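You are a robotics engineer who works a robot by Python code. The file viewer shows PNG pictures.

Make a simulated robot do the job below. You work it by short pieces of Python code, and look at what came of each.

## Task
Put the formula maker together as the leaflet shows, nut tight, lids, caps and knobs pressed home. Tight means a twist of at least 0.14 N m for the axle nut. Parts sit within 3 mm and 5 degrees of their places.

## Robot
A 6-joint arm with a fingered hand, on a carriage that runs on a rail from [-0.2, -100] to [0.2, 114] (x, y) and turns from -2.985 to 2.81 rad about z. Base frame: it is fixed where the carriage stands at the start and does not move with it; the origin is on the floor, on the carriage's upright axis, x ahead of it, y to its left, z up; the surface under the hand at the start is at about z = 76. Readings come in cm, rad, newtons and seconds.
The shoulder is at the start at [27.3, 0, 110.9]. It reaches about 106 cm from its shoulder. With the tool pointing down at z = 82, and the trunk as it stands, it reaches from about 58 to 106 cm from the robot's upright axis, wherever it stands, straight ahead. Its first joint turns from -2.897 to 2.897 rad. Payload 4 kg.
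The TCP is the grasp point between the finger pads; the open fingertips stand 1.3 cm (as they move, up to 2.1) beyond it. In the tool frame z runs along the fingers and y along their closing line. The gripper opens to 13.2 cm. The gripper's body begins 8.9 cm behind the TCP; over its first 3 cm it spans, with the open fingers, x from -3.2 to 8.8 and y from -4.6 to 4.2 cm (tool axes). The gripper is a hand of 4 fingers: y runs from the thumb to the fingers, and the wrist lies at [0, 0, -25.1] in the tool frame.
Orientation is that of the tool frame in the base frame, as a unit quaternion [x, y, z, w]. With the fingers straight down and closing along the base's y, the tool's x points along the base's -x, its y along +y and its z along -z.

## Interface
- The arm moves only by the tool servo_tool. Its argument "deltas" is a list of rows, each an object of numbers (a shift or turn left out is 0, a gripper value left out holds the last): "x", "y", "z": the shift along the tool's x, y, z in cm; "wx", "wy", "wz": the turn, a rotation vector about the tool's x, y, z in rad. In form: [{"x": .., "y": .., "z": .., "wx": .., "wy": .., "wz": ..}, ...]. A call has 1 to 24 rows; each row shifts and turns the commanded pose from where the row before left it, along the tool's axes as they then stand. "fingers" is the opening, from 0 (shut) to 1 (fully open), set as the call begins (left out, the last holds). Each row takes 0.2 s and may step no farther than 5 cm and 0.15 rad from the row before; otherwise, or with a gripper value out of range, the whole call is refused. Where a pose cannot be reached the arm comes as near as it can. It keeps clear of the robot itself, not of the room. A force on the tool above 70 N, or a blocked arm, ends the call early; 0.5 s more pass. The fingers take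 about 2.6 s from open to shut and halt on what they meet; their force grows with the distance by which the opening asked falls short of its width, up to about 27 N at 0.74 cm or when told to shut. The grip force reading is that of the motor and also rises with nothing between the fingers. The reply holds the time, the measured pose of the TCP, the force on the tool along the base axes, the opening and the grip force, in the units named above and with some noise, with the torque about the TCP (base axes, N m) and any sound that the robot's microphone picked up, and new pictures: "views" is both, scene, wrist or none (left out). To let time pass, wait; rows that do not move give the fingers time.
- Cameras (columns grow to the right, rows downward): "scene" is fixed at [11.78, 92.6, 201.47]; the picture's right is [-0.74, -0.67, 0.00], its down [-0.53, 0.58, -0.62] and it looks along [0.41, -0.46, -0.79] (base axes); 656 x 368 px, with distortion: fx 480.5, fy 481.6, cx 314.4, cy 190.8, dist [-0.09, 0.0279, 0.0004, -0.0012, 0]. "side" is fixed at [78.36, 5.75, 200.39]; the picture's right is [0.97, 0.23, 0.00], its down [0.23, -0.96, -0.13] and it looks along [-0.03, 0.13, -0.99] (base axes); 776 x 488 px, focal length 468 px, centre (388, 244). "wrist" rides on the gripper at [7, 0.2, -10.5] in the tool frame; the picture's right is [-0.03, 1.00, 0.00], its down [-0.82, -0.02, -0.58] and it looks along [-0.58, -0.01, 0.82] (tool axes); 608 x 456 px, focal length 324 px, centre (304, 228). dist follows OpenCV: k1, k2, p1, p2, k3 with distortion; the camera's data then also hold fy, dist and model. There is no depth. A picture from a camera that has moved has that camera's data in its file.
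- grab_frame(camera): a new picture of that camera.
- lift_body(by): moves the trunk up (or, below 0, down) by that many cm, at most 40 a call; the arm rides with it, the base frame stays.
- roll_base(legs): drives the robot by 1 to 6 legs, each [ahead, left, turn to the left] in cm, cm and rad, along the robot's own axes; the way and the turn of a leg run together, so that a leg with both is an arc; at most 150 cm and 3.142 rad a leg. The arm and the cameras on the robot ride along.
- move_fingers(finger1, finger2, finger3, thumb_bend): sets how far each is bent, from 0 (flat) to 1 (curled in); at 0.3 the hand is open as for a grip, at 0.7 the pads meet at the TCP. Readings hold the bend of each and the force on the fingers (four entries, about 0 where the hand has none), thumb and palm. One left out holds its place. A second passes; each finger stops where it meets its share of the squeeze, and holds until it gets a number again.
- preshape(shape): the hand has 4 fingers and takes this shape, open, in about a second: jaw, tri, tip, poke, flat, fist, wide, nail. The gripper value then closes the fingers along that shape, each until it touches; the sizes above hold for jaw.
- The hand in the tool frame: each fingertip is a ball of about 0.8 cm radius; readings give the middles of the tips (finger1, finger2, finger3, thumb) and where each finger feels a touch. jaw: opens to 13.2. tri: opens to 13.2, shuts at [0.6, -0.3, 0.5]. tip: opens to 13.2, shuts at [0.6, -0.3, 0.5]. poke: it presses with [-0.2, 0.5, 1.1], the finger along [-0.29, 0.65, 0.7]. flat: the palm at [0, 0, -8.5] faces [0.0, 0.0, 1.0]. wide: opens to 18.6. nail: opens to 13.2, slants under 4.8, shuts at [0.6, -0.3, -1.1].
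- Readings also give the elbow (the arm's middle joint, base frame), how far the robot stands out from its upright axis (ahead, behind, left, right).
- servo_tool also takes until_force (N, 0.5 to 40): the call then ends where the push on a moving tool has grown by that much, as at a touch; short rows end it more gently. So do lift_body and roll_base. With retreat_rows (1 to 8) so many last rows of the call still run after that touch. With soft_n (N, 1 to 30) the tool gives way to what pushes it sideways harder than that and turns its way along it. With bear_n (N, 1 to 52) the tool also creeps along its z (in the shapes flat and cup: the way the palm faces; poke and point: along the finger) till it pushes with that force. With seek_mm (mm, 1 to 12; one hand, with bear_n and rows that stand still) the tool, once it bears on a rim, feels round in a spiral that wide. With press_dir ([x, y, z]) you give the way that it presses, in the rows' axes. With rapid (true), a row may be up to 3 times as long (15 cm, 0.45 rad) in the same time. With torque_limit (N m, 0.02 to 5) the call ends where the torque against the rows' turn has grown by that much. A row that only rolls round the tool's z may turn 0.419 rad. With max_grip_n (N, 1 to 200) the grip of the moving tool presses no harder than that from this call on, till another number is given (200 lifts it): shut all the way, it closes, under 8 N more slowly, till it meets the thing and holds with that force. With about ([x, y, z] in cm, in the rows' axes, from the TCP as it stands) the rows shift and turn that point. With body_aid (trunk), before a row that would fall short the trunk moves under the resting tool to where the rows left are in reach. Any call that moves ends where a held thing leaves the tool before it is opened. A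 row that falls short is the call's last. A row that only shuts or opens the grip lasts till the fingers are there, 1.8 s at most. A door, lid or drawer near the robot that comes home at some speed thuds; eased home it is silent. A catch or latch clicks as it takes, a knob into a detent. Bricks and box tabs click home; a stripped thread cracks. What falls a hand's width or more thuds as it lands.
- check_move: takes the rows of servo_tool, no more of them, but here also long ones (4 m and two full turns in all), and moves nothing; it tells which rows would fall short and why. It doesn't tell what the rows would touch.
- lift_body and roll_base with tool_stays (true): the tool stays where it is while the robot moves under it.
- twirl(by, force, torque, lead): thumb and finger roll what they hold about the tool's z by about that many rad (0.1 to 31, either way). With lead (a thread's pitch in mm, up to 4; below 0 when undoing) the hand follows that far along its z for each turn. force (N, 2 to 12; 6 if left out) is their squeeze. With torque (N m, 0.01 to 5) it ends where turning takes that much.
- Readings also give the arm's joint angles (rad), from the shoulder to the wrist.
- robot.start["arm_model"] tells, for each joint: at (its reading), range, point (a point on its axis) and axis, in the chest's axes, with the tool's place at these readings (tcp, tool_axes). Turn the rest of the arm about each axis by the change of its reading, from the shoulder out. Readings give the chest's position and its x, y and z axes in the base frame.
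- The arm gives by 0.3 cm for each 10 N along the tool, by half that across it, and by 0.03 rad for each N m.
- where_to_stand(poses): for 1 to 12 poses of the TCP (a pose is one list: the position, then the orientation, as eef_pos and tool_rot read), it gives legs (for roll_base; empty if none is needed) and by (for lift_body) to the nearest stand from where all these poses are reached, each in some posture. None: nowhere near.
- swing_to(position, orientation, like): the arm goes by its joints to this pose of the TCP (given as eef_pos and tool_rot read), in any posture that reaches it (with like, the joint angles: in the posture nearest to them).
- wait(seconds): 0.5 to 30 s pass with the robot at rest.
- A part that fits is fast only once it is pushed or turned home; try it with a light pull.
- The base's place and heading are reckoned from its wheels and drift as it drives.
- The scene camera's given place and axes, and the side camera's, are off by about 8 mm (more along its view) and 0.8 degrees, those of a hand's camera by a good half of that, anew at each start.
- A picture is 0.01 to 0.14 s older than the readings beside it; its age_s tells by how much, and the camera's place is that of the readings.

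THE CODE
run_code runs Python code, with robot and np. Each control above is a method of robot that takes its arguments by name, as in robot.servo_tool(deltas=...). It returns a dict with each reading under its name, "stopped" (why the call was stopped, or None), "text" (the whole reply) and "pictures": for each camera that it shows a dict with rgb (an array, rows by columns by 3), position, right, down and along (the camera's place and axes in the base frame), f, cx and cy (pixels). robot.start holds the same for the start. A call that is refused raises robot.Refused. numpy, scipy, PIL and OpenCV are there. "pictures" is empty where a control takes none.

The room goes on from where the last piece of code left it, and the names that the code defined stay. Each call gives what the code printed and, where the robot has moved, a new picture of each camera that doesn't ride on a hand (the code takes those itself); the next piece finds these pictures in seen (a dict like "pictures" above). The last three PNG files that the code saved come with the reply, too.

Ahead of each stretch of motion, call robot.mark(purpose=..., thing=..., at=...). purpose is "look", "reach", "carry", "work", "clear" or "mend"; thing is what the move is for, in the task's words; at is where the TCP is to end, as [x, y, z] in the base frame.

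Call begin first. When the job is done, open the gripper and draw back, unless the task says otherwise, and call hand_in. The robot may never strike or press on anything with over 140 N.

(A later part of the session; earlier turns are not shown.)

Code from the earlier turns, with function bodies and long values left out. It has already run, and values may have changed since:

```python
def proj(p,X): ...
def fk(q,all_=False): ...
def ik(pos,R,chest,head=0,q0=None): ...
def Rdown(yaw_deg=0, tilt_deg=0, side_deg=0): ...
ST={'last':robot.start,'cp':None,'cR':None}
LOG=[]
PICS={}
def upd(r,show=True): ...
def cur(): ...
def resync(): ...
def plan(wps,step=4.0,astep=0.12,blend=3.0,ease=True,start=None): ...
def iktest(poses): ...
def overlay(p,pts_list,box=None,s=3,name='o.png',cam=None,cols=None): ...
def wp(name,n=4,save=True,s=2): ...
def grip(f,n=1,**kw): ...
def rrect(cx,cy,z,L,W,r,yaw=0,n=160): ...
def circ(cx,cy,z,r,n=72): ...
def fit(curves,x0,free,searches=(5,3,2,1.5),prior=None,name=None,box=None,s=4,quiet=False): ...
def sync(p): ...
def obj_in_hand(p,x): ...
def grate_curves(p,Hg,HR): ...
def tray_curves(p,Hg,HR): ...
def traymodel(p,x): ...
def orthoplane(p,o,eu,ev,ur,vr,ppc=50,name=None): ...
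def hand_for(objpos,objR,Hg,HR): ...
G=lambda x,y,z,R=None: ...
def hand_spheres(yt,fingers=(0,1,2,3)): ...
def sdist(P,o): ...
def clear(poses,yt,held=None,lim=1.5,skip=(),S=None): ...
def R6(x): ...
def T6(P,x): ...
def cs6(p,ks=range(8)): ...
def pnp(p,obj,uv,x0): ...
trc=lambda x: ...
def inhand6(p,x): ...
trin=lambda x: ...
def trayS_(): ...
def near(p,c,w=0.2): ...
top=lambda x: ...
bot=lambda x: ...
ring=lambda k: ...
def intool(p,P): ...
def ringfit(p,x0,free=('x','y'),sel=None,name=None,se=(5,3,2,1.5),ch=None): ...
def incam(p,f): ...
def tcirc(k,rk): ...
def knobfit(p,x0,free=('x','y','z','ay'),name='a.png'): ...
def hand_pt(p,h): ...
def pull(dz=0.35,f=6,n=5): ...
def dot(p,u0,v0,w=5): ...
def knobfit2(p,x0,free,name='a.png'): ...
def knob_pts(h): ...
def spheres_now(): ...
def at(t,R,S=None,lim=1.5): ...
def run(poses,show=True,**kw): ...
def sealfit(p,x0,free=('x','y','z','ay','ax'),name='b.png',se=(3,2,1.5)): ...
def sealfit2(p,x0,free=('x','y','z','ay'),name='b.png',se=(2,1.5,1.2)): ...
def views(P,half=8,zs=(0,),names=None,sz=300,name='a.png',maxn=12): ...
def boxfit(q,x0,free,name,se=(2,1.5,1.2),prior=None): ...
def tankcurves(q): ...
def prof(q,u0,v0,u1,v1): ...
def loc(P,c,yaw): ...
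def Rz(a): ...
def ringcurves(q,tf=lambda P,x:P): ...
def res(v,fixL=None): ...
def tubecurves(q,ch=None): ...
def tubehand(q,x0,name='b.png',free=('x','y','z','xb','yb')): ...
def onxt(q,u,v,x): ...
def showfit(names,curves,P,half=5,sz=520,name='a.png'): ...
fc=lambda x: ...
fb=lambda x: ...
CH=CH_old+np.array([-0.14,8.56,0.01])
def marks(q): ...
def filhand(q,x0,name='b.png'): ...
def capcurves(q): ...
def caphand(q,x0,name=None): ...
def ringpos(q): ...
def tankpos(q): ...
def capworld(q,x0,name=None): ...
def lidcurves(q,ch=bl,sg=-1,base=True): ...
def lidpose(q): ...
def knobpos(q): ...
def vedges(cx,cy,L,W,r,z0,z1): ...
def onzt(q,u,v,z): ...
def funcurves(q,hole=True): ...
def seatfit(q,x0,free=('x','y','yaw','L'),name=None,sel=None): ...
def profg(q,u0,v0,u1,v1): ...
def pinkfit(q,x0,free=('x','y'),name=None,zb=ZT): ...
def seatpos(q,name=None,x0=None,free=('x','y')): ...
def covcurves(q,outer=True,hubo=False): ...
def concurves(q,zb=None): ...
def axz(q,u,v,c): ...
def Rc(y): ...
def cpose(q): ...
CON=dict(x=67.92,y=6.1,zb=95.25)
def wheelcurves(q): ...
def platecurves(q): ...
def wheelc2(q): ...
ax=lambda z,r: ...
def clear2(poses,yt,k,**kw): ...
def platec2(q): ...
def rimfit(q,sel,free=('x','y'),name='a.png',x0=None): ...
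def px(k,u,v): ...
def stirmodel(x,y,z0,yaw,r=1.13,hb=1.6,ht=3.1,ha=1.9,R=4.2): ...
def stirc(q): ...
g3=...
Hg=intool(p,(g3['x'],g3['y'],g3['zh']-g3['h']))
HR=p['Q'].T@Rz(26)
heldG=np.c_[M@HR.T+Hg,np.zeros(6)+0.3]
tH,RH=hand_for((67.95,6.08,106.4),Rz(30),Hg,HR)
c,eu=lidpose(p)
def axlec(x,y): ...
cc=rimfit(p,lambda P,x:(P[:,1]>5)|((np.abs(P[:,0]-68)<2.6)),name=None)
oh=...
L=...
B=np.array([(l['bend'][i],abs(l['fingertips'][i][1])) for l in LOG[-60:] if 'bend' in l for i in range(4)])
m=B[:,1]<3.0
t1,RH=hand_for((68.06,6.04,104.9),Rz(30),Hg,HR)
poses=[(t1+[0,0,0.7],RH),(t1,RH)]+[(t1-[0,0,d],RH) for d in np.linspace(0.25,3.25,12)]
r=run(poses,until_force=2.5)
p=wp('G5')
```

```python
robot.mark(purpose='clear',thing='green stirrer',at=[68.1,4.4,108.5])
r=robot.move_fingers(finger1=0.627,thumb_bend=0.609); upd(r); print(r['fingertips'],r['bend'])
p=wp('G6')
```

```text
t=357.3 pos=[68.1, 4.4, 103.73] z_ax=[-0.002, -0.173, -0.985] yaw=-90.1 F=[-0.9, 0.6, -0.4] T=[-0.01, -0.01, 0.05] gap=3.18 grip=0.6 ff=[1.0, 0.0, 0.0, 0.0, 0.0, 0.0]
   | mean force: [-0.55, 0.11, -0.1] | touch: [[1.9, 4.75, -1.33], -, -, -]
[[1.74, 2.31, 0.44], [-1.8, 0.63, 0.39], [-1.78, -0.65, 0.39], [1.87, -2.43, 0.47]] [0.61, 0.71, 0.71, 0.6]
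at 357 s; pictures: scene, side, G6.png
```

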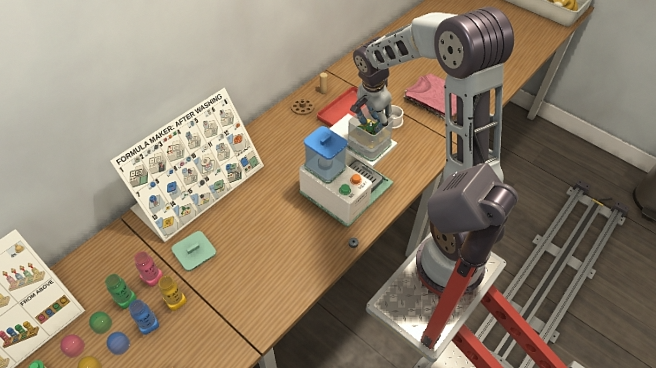

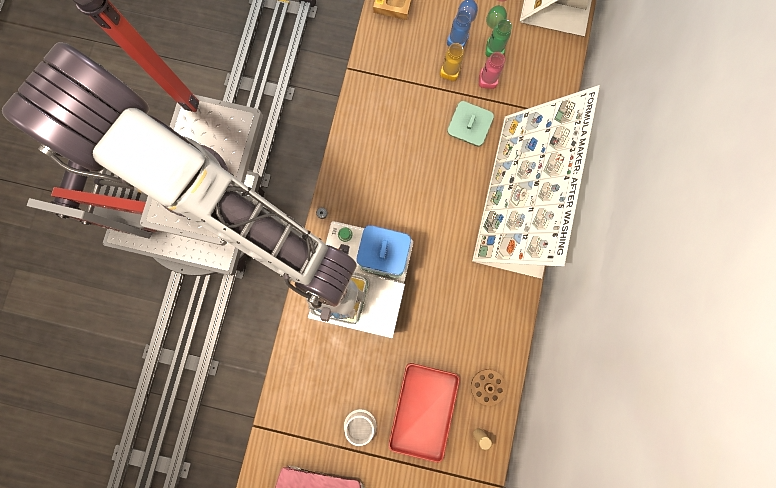

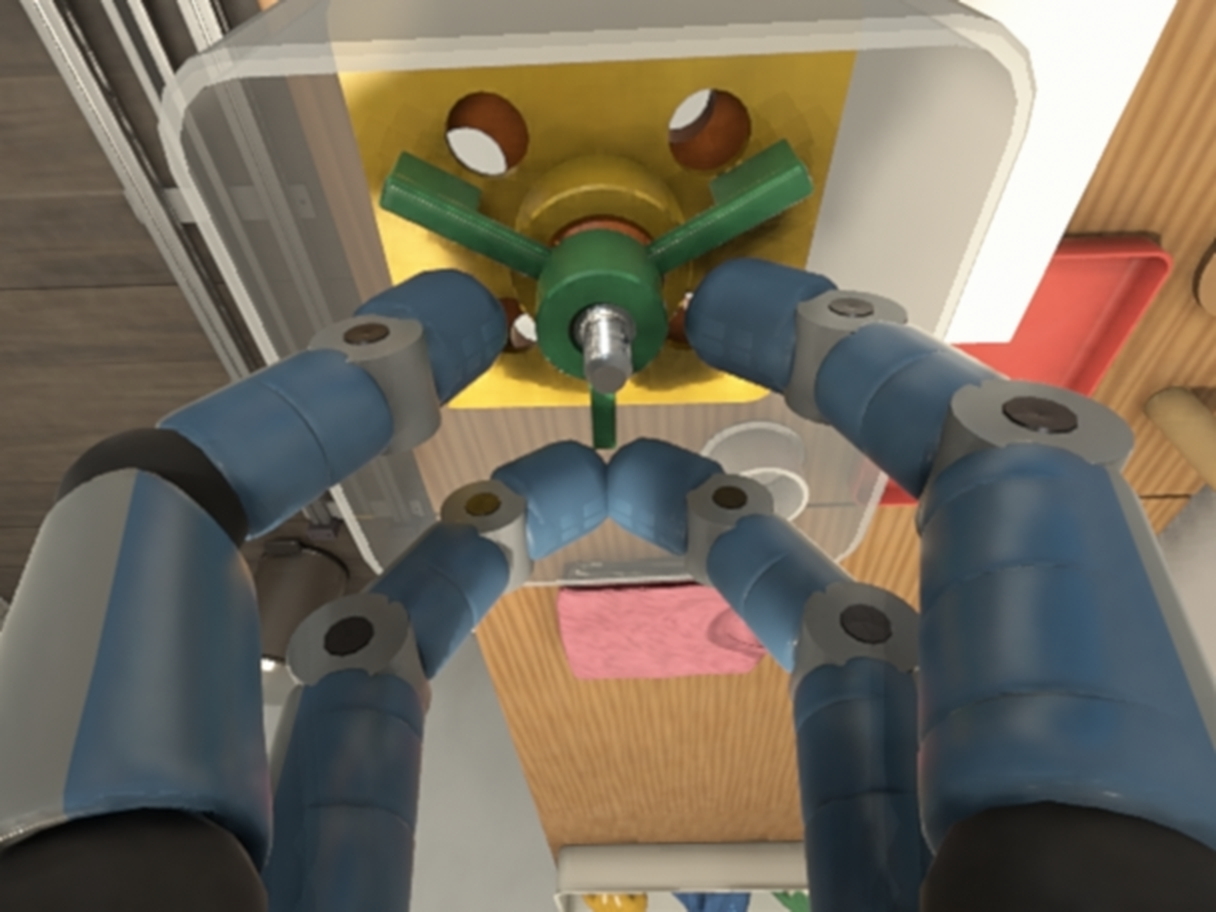

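```python
P=np.array([55.7,26.6,77]); ns=[]
for k,q in PICS.items():
    d=P-q['position']; z=d@q['along']
    if z<3 or np.linalg.norm(d)>45: continue
    uv=proj(q,P[None])[0]; h,w=q['rgb'].shape[:2]
    if (10<uv[0]<w-10 and 10<uv[1]<h-10): ns.append((round(np.linalg.norm(d)),k))
ns.sort(); print(ns)
views(P,half=3,sz=290,name='b.png',names=[k for _,k in ns[:18]])
print(robot.start['arm_model'])
```

```text
[(20, 't2'), (20, 't3'), (24, 't4'), (24, 't5'), (25, 'F2'), (25, 'F3'), (25, 't1'), (28, 'F1'), (28, 'k10'), (28, 'k11'), (28, 'k9'), (29, 'g1'), (29, 'k8'), (31, 'o10'), (31, 'o9'), (32, 'k7'), (32, 'o8'), (33, 'O2'), (33, 'O3'), (33, 'O4'), (34, 'O1'), (34, 'm10'), (34, 'm9'), (34, 'o7'), (35, 'm11'), (35, 's8'), (36, 's10'), (36, 's11'), (36, 's6'), (36, 's7'), (36, 's9'), (40, 's5')]
18
{'at': [0.66514, 0.32707, 0.0, 1.80048, -0.00017, 1.01404, -2.23594], 'range': [[-2.86234, 2.86234], [-1.46608, 2.05949], [0.0, 0.0], [0.03491, 2.56563], [-2.86234, 2.86234], [-2.00713, 2.00713], [-3.00197, 3.00197]], 'point': [[0.0, 0.0, -16.25], [0.0, 0.0, 0.0], [3.21, -2.52, 12.05], [13.7, -10.75, 38.87], [23.4, -18.36, 35.91], [40.48, -31.76, 22.4], [40.48, -31.76, 15.4]], 'axis': [[0.0, 0.0, -1.0], [0.6172, 0.7868, 0.0], [0.0, 0.0, 0.0], [0.6172, 0.7868, 0.0], [0.668, -0.524, -0.5284], [0.6171, 0.7869, -0.0001], [0.0, -0.0001, -1.0]], 'slides': [False, False, False, False, False, False, False], 'tcp': [40.48, -31.76, -2.74], 'tool_axes': [[-1.0, 0.0, 0.0], [0.0, 1.0, -0.0001], [0.0, -0.0001, -1.0]]}
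at 357 s; pictures: b.png
```

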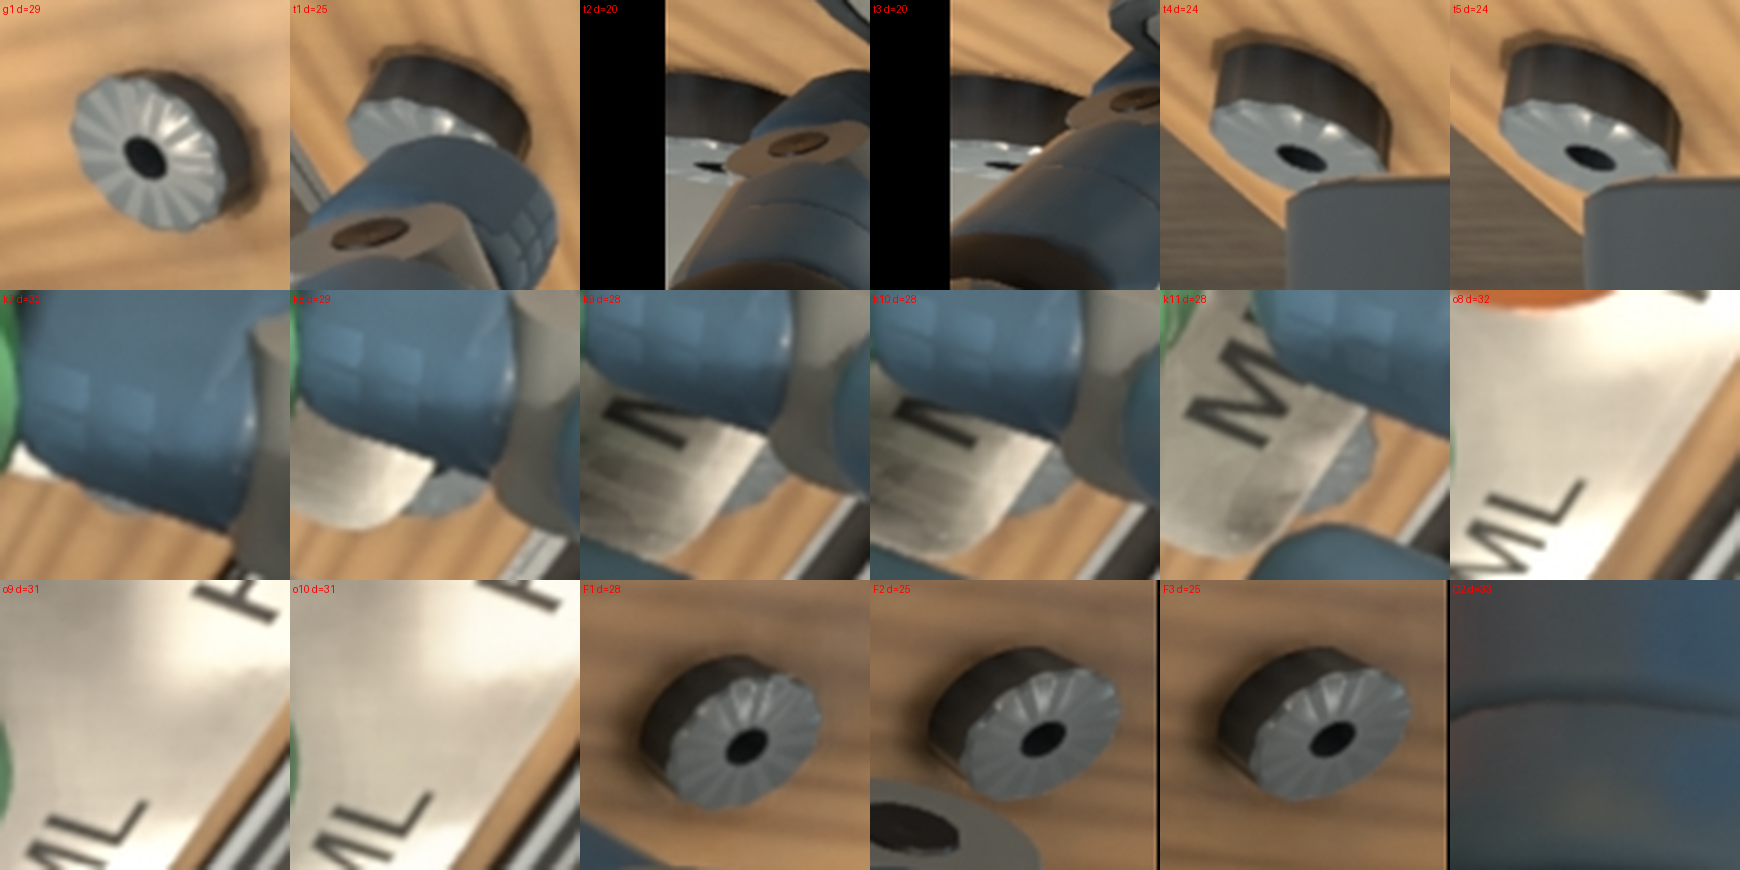

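```python
def nutc(q):
    return [dict(p=q,f=lambda x:circ(x['x'],x['y'],x['z'],x['r']),sel=near(q,-1,0.0),chan=[1,0,-1],sign=1,thr=3),
            dict(p=q,f=lambda x:circ(x['x'],x['y'],x['z'],x['rb']),sign=1,thr=3),
            dict(p=q,f=lambda x:circ(x['x'],x['y'],x['z'],x['r']),sel=near(q,1,0.4),sign=-1,thr=3)]
n0=dict(x=55.7,y=26.6,z=77.6,r=1.5,rb=0.42)
n1=fit(sum([nutc(PICS[k]) for k in ['g1','t4','F1','F3']],[]),n0,list(n0),(5,3,2,1.5),name='a.png')
ch=np.array(ST['last']['chest position'])
for dz in (0,4,6,8):
    out=[]
    for tp,R in [((55.7,26.6,77.6),Rdown(0)),((55.7,26.6,84),Rdown(0)),((55.7,26.6,90),Rdown(0)),((56,22,96),Rdown(0)),((68,6,104),Rdown(50)),((68,6,104),Rdown(-265)),((89.6,61,78.5),Rdown(-100))]:
        q,e=ik(tp,R,ch+[0,0,dz]); out.append((round(e,2),round(q[3],2),round(q[6],2)))
    print(dz,[tuple(float(a) for a in o) for o in out])
```

```text
{'x': 55.853, 'y': 26.829, 'z': 77.48, 'r': 1.452, 'rb': 0.393} n [36, 72, 22, 18, 72, 9, 36, 72, 25, 16, 36, 13] med 0.47
0 [(0.63, 2.57, -1.5), (1.31, 2.57, -1.5), (1.18, 2.57, -1.5), (0.08, 2.57, -1.66), (0.0, 2.06, -2.87), (0.0, 2.06, 2.63), (0.0, 1.09, 0.7)]
4 [(0.0, 2.56, -1.5), (0.99, 2.57, -1.5), (1.35, 2.57, -1.5), (0.76, 2.57, -1.66), (0.0, 2.1, -2.87), (0.0, 2.1, 2.63), (0.0, 1.06, 0.7)]
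6 [(0.0, 2.53, -1.5), (0.7, 2.57, -1.5), (1.31, 2.57, -1.5), (0.97, 2.57, -1.66), (0.0, 2.12, -2.87), (0.0, 2.12, 2.63), (0.0, 1.04, 0.7)]
8 [(0.0, 2.51, -1.5), (0.33, 2.57, -1.5), (1.19, 2.57, -1.5), (1.1, 2.57, -1.66), (0.0, 2.13, -2.87), (0.0, 2.13, 2.63), (0.0, 1.01, 0.7)]
at 357 s; pictures: a.png
```

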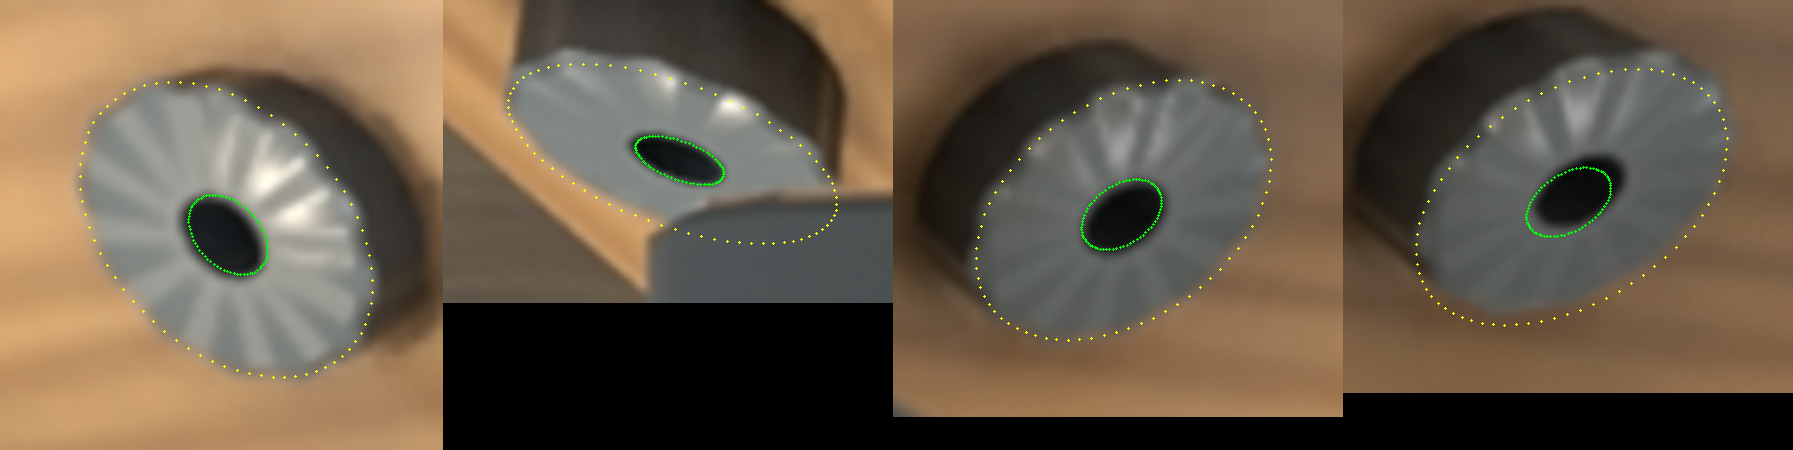

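```python
def chest_est(n=6):
    out=[]
    for i in range(n):
        r=robot.grab_frame(camera='wrist'); out.append(r)
    return out
sync(p); t0,R0=cur()
poses=[(t0+[-0.15,0,0.6],R0),(t0+[-0.2,0,2.4],R0),(t0+[-0.2,0,4.6],R0),(t0+[-0.2,0,5.6],R0)]
r=run(poses)
p=wp('G7')
cc=rimfit(p,lambda P,x:(P[:,1]>5)|((np.abs(P[:,0]-68)<2.6)),name=None)
gs=fit(stirc(p)[:1]+[dict(p=p,f=lambda x:circ(x['x'],x['y'],x['zh']-x['h'],x['r']),sel=near(p,1,0.75),chan=[-1,1,0],sign=-1,thr=3)],dict(g3,x=cc['x'],y=cc['y']+0.03,zh=102.8),['x','zh'],(4,3,2,1.5),name='a.png')
chs=[l['chest position'] for l in LOG[-25:] if 'chest position' in l]; ch_before=np.mean(chs,0); print(ch_before,np.std(chs,0),CH)
```

```text
t=358.6 pos=[68.05, 4.56, 109.24] z_ax=[-0.002, -0.173, -0.985] yaw=-90.1 F=[0.7, 0.7, 0.7] T=[0.01, 0.0, 0.03] gap=3.01 grip=0.0 ff=[0.1, 0.1, 0.0, 0.0, 0.0, 0.0]
   | joints allow a turn about the tool's z of: [3.142, -2.618]
{'x': 68.045, 'y': 5.903} n [65] med 0.24
{'x': 68.032, 'zh': 102.841} n [36, 16] med 0.28
[ 27.2   24.49 111.02] [0. 0. 0.] [ 27.19  24.56 110.96]
at 359 s; pictures: scene, side, G7.png, a.png
```

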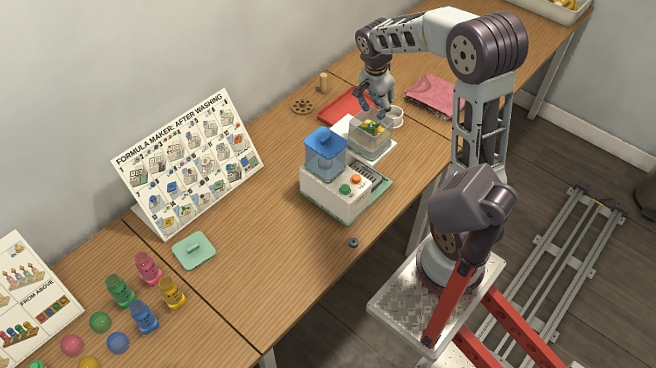

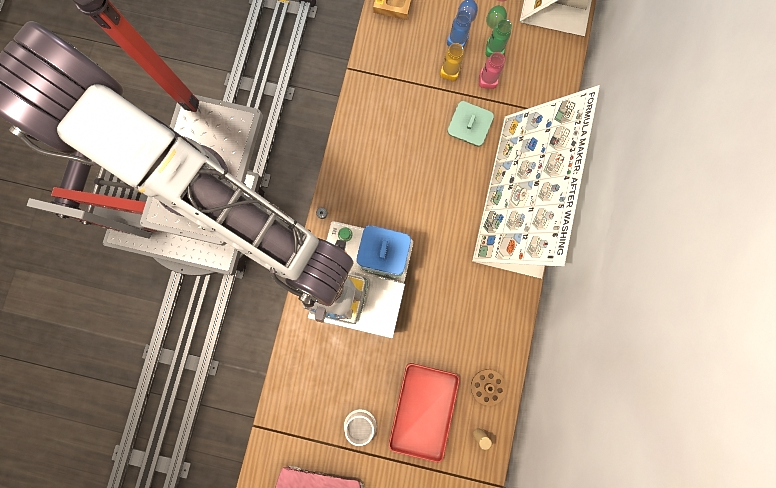

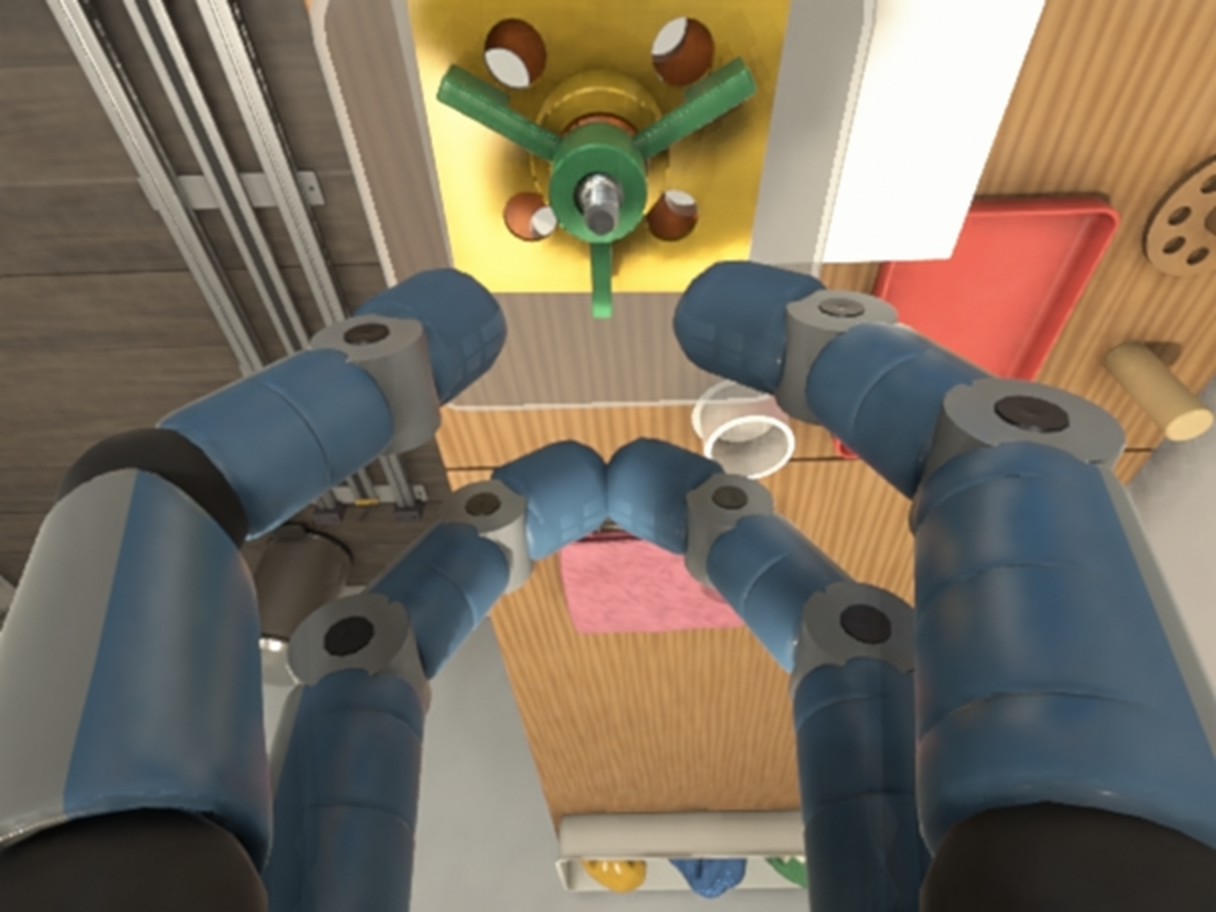

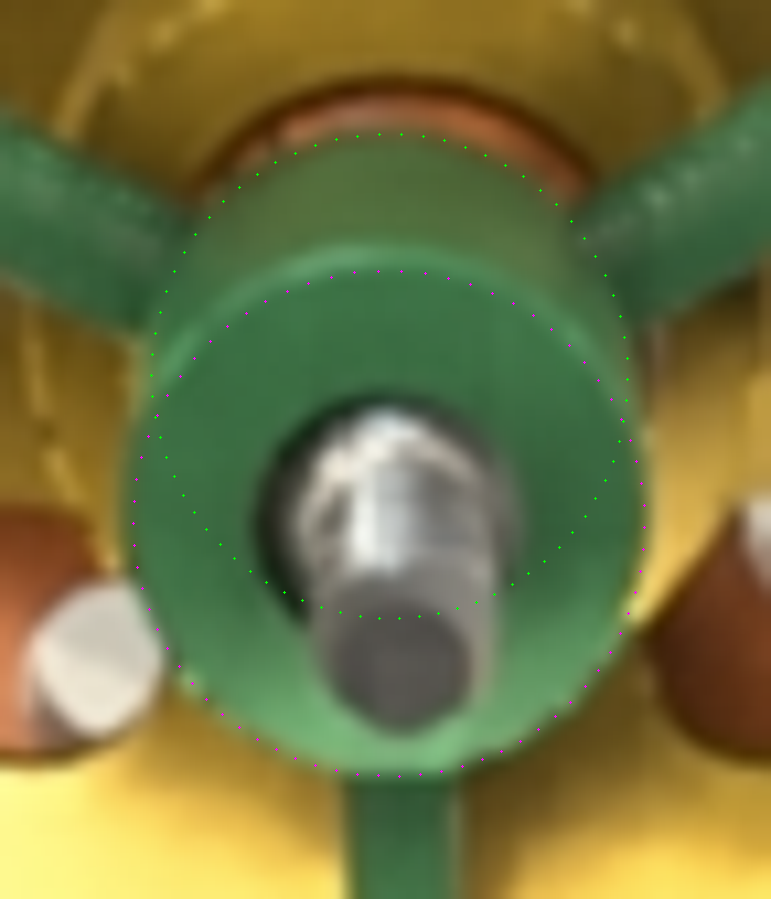

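```python
tN=np.array([n1['x'],n1['y'],82.0])
robot.mark(purpose='reach',thing='axle nut',at=[float(tN[0]),float(tN[1]),77.6])
r=robot.roll_base(legs=[[0,17.5,0]]); upd(r); resync()
print(r['chest position'],r['chest axes'],r.get('robot x, y, heading'))
CH=CH+np.array(r['chest position'])-ch_before; print(CH)
t1,R1=fk(np.array(r['joint angles'])); print(t1+CH,r['eef_pos'])
t0,R0=cur(); RN=Rdown(0,0)
poses=plan([((58.5,24.5,106),Rdown(-45,4)),(tN+[-0.3,0,13],Rdown(-8,0)),(tN+[0,0,3],RN),(tN,RN)],step=[4,4,4,2.5],astep=0.145,blend=[6,5,2])
c=clear(poses,2.45,lim=1.0); e,qs=iktest(poses); print(e,qs[:,3].max(),qs[:,6].min())
```

```text
t=360.3 pos=[67.98, 21.68, 109.24] z_ax=[-0.0, -0.172, -0.985] yaw=-90.2 F=[0.0, -0.2, -0.1] T=[0.0, 0.02, 0.0] gap=3.02 grip=0.2 ff=[0.0, 0.0, 0.0, 0.0, 0.1, 0.1]
[27.26, 41.85, 110.92] [[1.0, -0.0013, 0.0], [0.0013, 1.0, 0.0], [0.0, 0.0, 1.0]] [0.1, 41.77, 0.004]
[ 27.25  41.92 110.86]
[ 67.96  21.87 109.16] [67.98, 21.68, 109.24]
clearance 15 rows {}
1.219401563423645e-09 2.523920500372928 -2.053566809355014
at 360 s; pictures: scene, side
```

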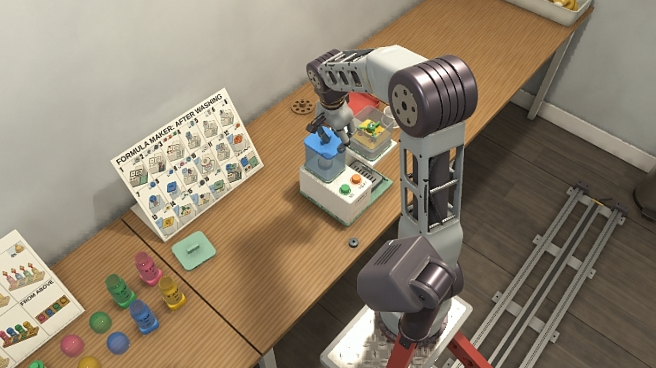

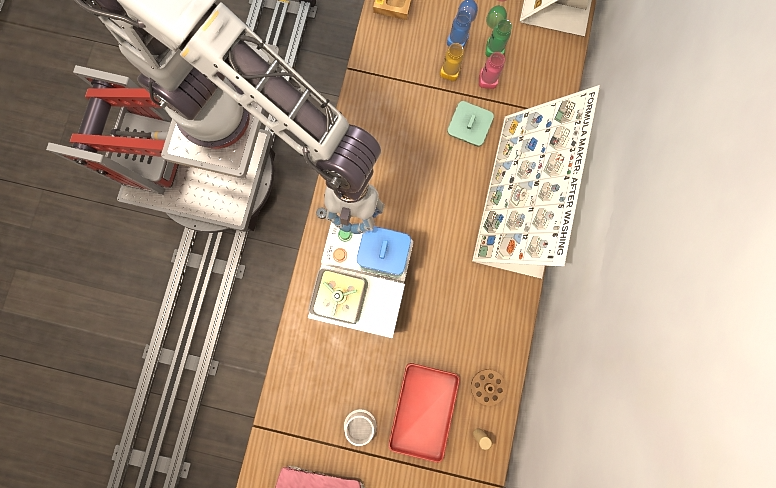

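```python
r=run(poses,fingers=0.2)
p=wp('M1')
n2=fit(nutc(p),n1,['x','y','r','rb'],(8,4,2,1.5),name='a.png'); print(p['T'])
```

```text
t=364.2 pos=[56.13, 26.74, 81.89] z_ax=[0.002, 0.0, -1.0] yaw=-0.0 F=[0.0, 0.7, 0.1] T=[-0.07, -0.01, -0.02] gap=2.68 grip=0.1 ff=[0.0, 0.0, 0.1, 0.0, 0.0, 0.1]
   | joints allow a turn about the tool's z of: [5.236, -1.222]
{'x': 55.784, 'y': 26.798, 'r': 1.444, 'rb': 0.415} n [36, 72, 20] med 0.12
[56.17 26.8  81.79]
at 364 s; pictures: scene, side, M1.png, a.png
```

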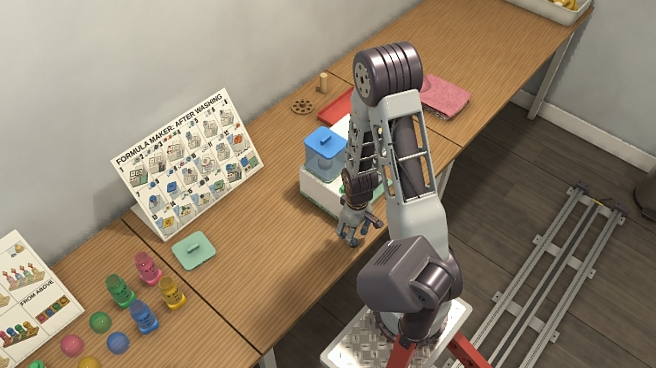

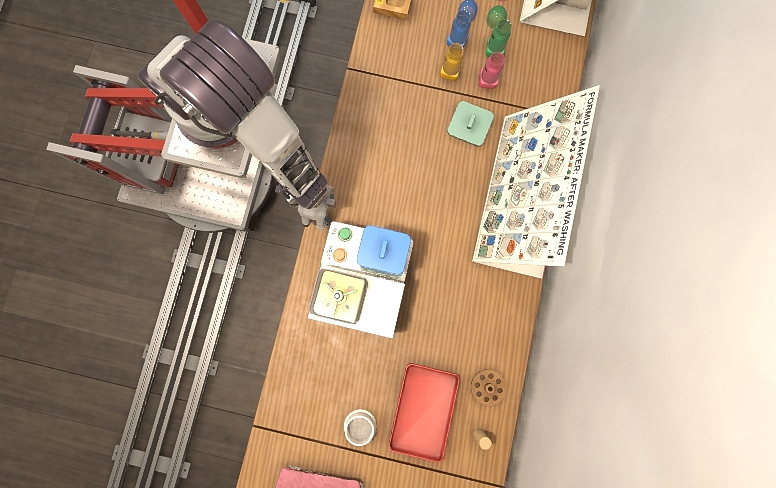

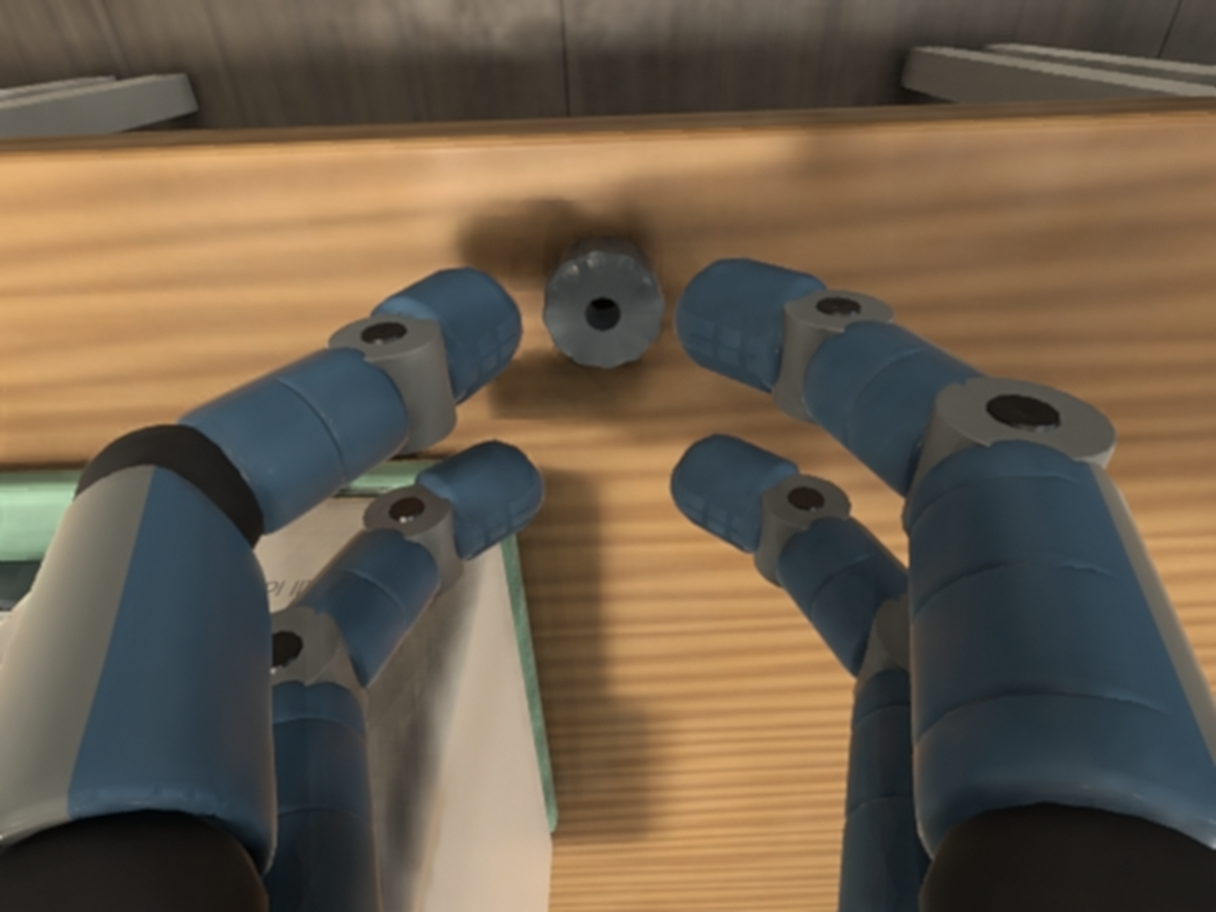

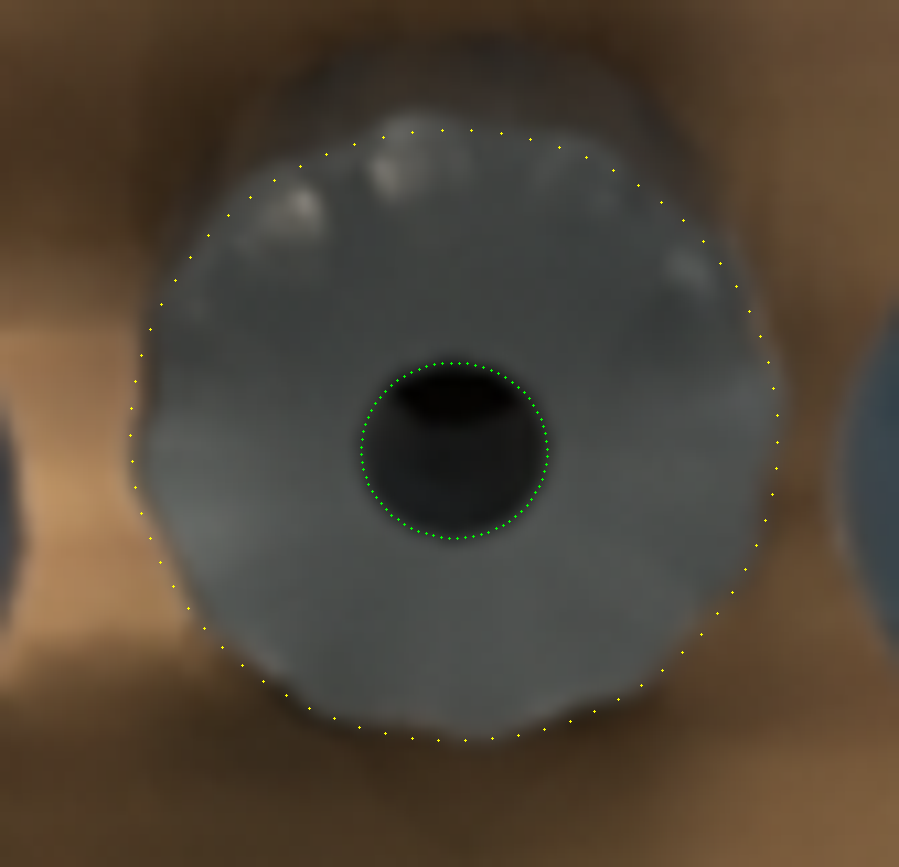

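```python
sync(p)
tN=np.array([n2['x'],n2['y'],77.65])
poses=[(tN+[0.1,0,3.0],RN),(tN+[0,0,1.8],RN),(tN+[0,0,0.9],RN),(tN+[0,0,0.35],RN),(tN,RN),(tN-[0,0,0.1],RN)]
r=run(poses,until_force=2.0)
p=wp('M2',save=False); n3=fit(nutc(p),n2,['x','y'],(5,3,2,1.5),name='a.png'); print(p['T'],intool(p,(n3['x'],n3['y'],n3['z'])),r['fingertips'])
n4=fit(nutc(p)+nutc(PICS['M1']),n3,['x','y','z','r'],(3,2,1.5))
```

```text
t=366.4 pos=[55.73, 26.66, 77.95] z_ax=[0.002, 0.0, -1.0] yaw=-0.0 F=[-0.6, 0.1, 0.3] T=[0.02, -0.02, -0.02] gap=2.68 grip=0.1 ff=[0.0, 0.0, 0.0, 0.0, 0.0, 0.1]
   | joints allow a turn about the tool's z of: [5.236, -1.047]
{'x': 55.798, 'y': 26.848} n [36, 72, 9] med 0.23
[55.6  26.76 77.92] [-0.19  0.09  0.44] [[1.85, 2.07, 0.55], [-1.81, 2.07, 0.55], [-1.74, -2.13, 0.46], [1.87, -2.18, 0.48]]
{'x': 55.696, 'y': 26.844, 'z': 77.642, 'r': 1.439} n [33, 72, 12, 36, 72, 19] med 0.35
at 366 s; pictures: scene, side, a.png
```

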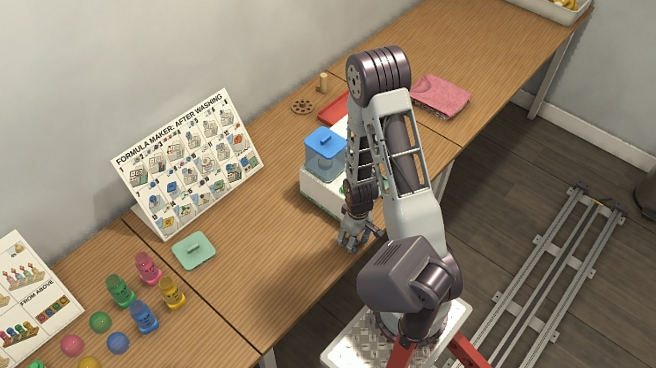

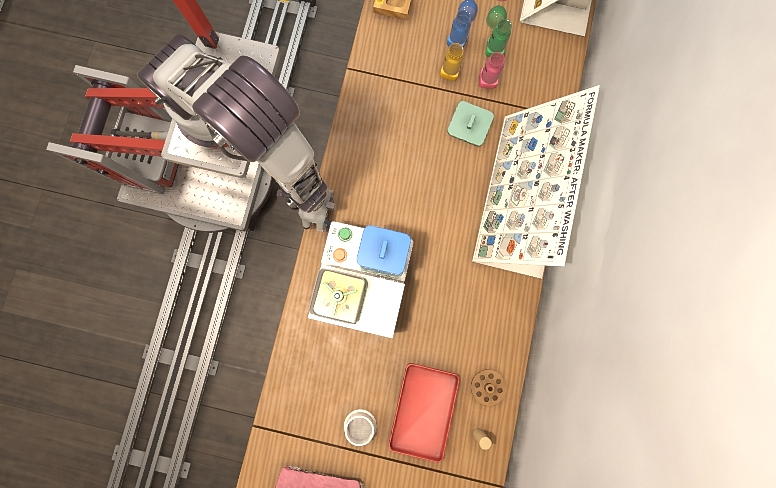

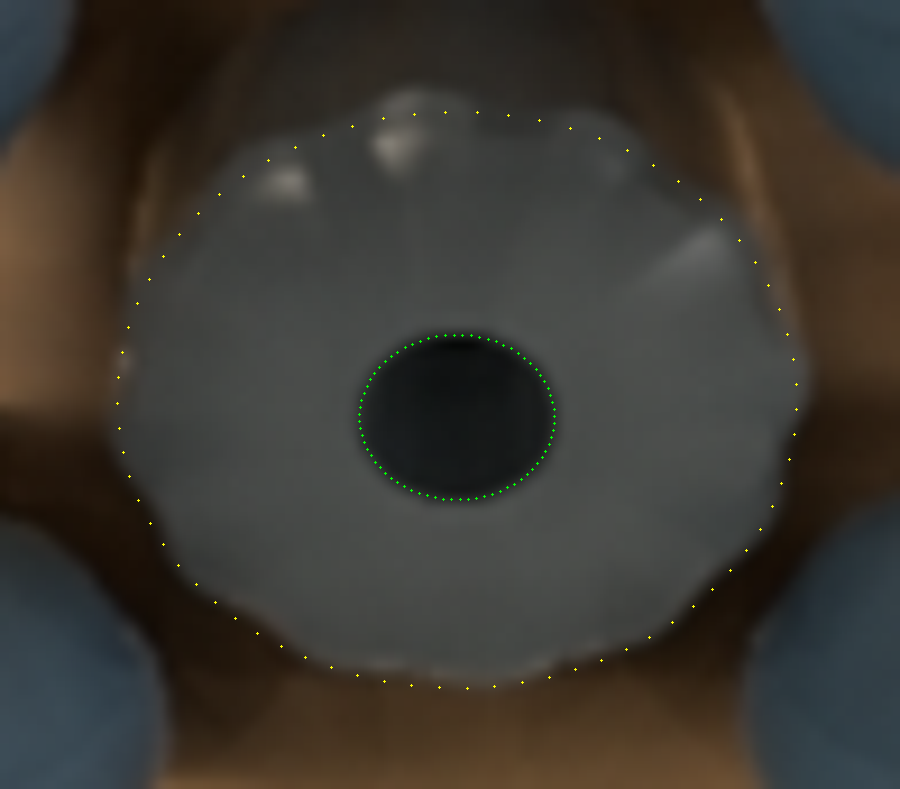

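```python
sync(p)
tN=np.array([55.76,26.85,77.5]); d=tN-p['T']
poses=[(p['T']+d*[1,1,0.35],RN),(p['T']+d*[1,1,0.7],RN),(tN,RN)]
r=run(poses,until_force=1.5)
p=wp('M3',save=False); n3=fit(nutc(p),n3,['x','y'],(5,3,2,1.5),name='a.png'); print(p['T'],intool(p,(n3['x'],n3['y'],n3['z'])),r['fingertips'])
```

```text
t=367.7 pos=[55.85, 26.88, 77.41] z_ax=[0.002, 0.0, -1.0] yaw=-0.0 F=[0.8, 0.3, -0.5] T=[0.0, -0.04, 0.0] gap=2.76 grip=0.0 ff=[0.1, 0.1, 0.0, 0.0, 0.1, 0.1] STOP:stopped in row 3: the force on the tool changed by as much as was asked; the commanded pose now lies on the row's line, as far along as the tool got
   | joints allow a turn about the tool's z of: [5.236, -1.047] | stopped in row 3: the force on the tool changed by as much as was asked; the commanded pose now lies on the row's line, as far along as the tool got
{'x': 55.764, 'y': 26.864} n [35, 72, 11] med 0.2
[55.82 26.93 77.45] [ 0.05 -0.07 -0.03] [[1.8, 2.06, 0.55], [-1.81, 2.07, 0.55], [-1.74, -2.13, 0.46], [1.87, -2.18, 0.48]]
at 368 s; pictures: scene, side, a.png
```

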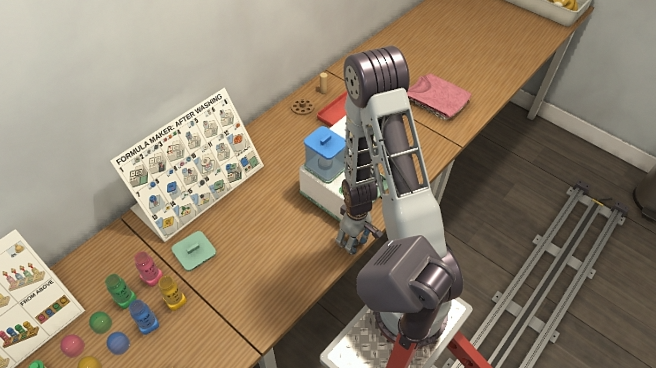

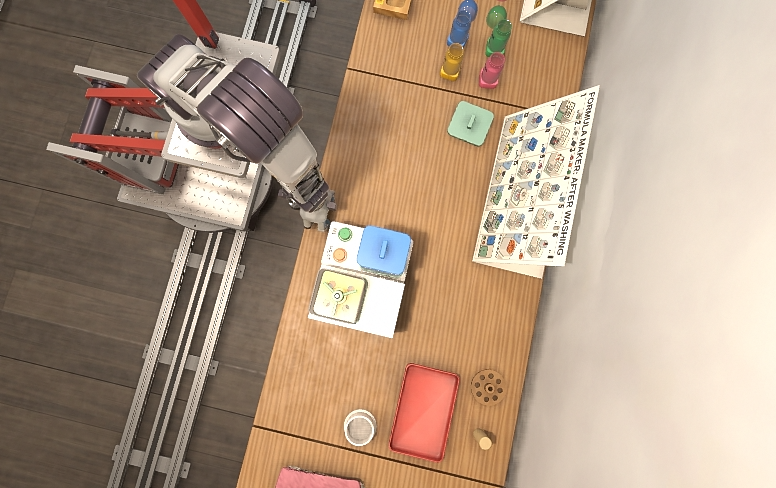

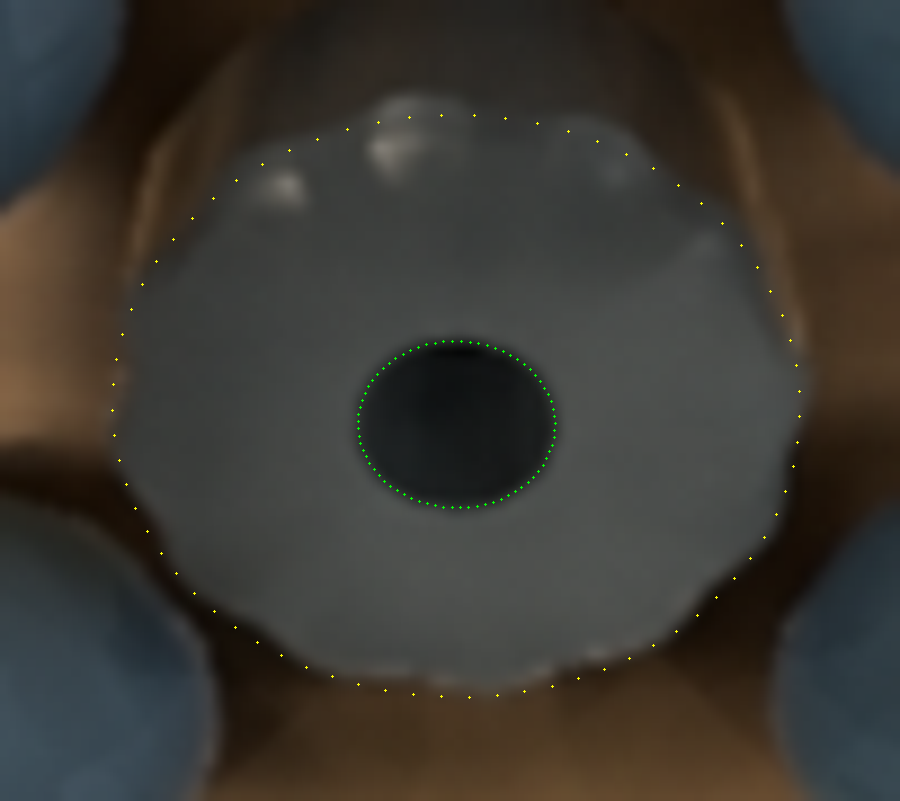

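```python
r=grip(0.0,n=5,max_grip_n=7); print(r['fingertips'])
p=wp('M4'); n3=fit(nutc(p)[1:2],n3,['x','y'],(5,3,2,1.5),name=None); print(p['T'],intool(p,(n3['x'],n3['y'],n3['z'])))
```

```text
t=370.2 pos=[55.84, 26.84, 77.41] z_ax=[0.002, 0.0, -1.0] yaw=-0.0 F=[0.4, -0.2, 0.6] T=[-0.03, 0.0, 0.0] gap=0.24 grip=6.8 ff=[6.7, 0.0, 0.1, 0.0, 4.6, 0.0]
   | mean force: [0.13, -0.05, 0.35] | touch: [[1.29, 0.55, 0.53], -, -, [1.46, -0.34, 0.51]] | joints allow a turn about the tool's z of: [5.236, -1.047]
[[1.81, 0.8, 0.42], [-1.79, 0.58, 0.43], [-1.82, -0.62, 0.58], [1.87, -0.62, 0.21]]
{'x': 55.87, 'y': 26.844} n [72] med 0.12
[55.81 26.87 77.45] [-0.06 -0.03 -0.03]
at 370 s; pictures: scene, side, M4.png
```

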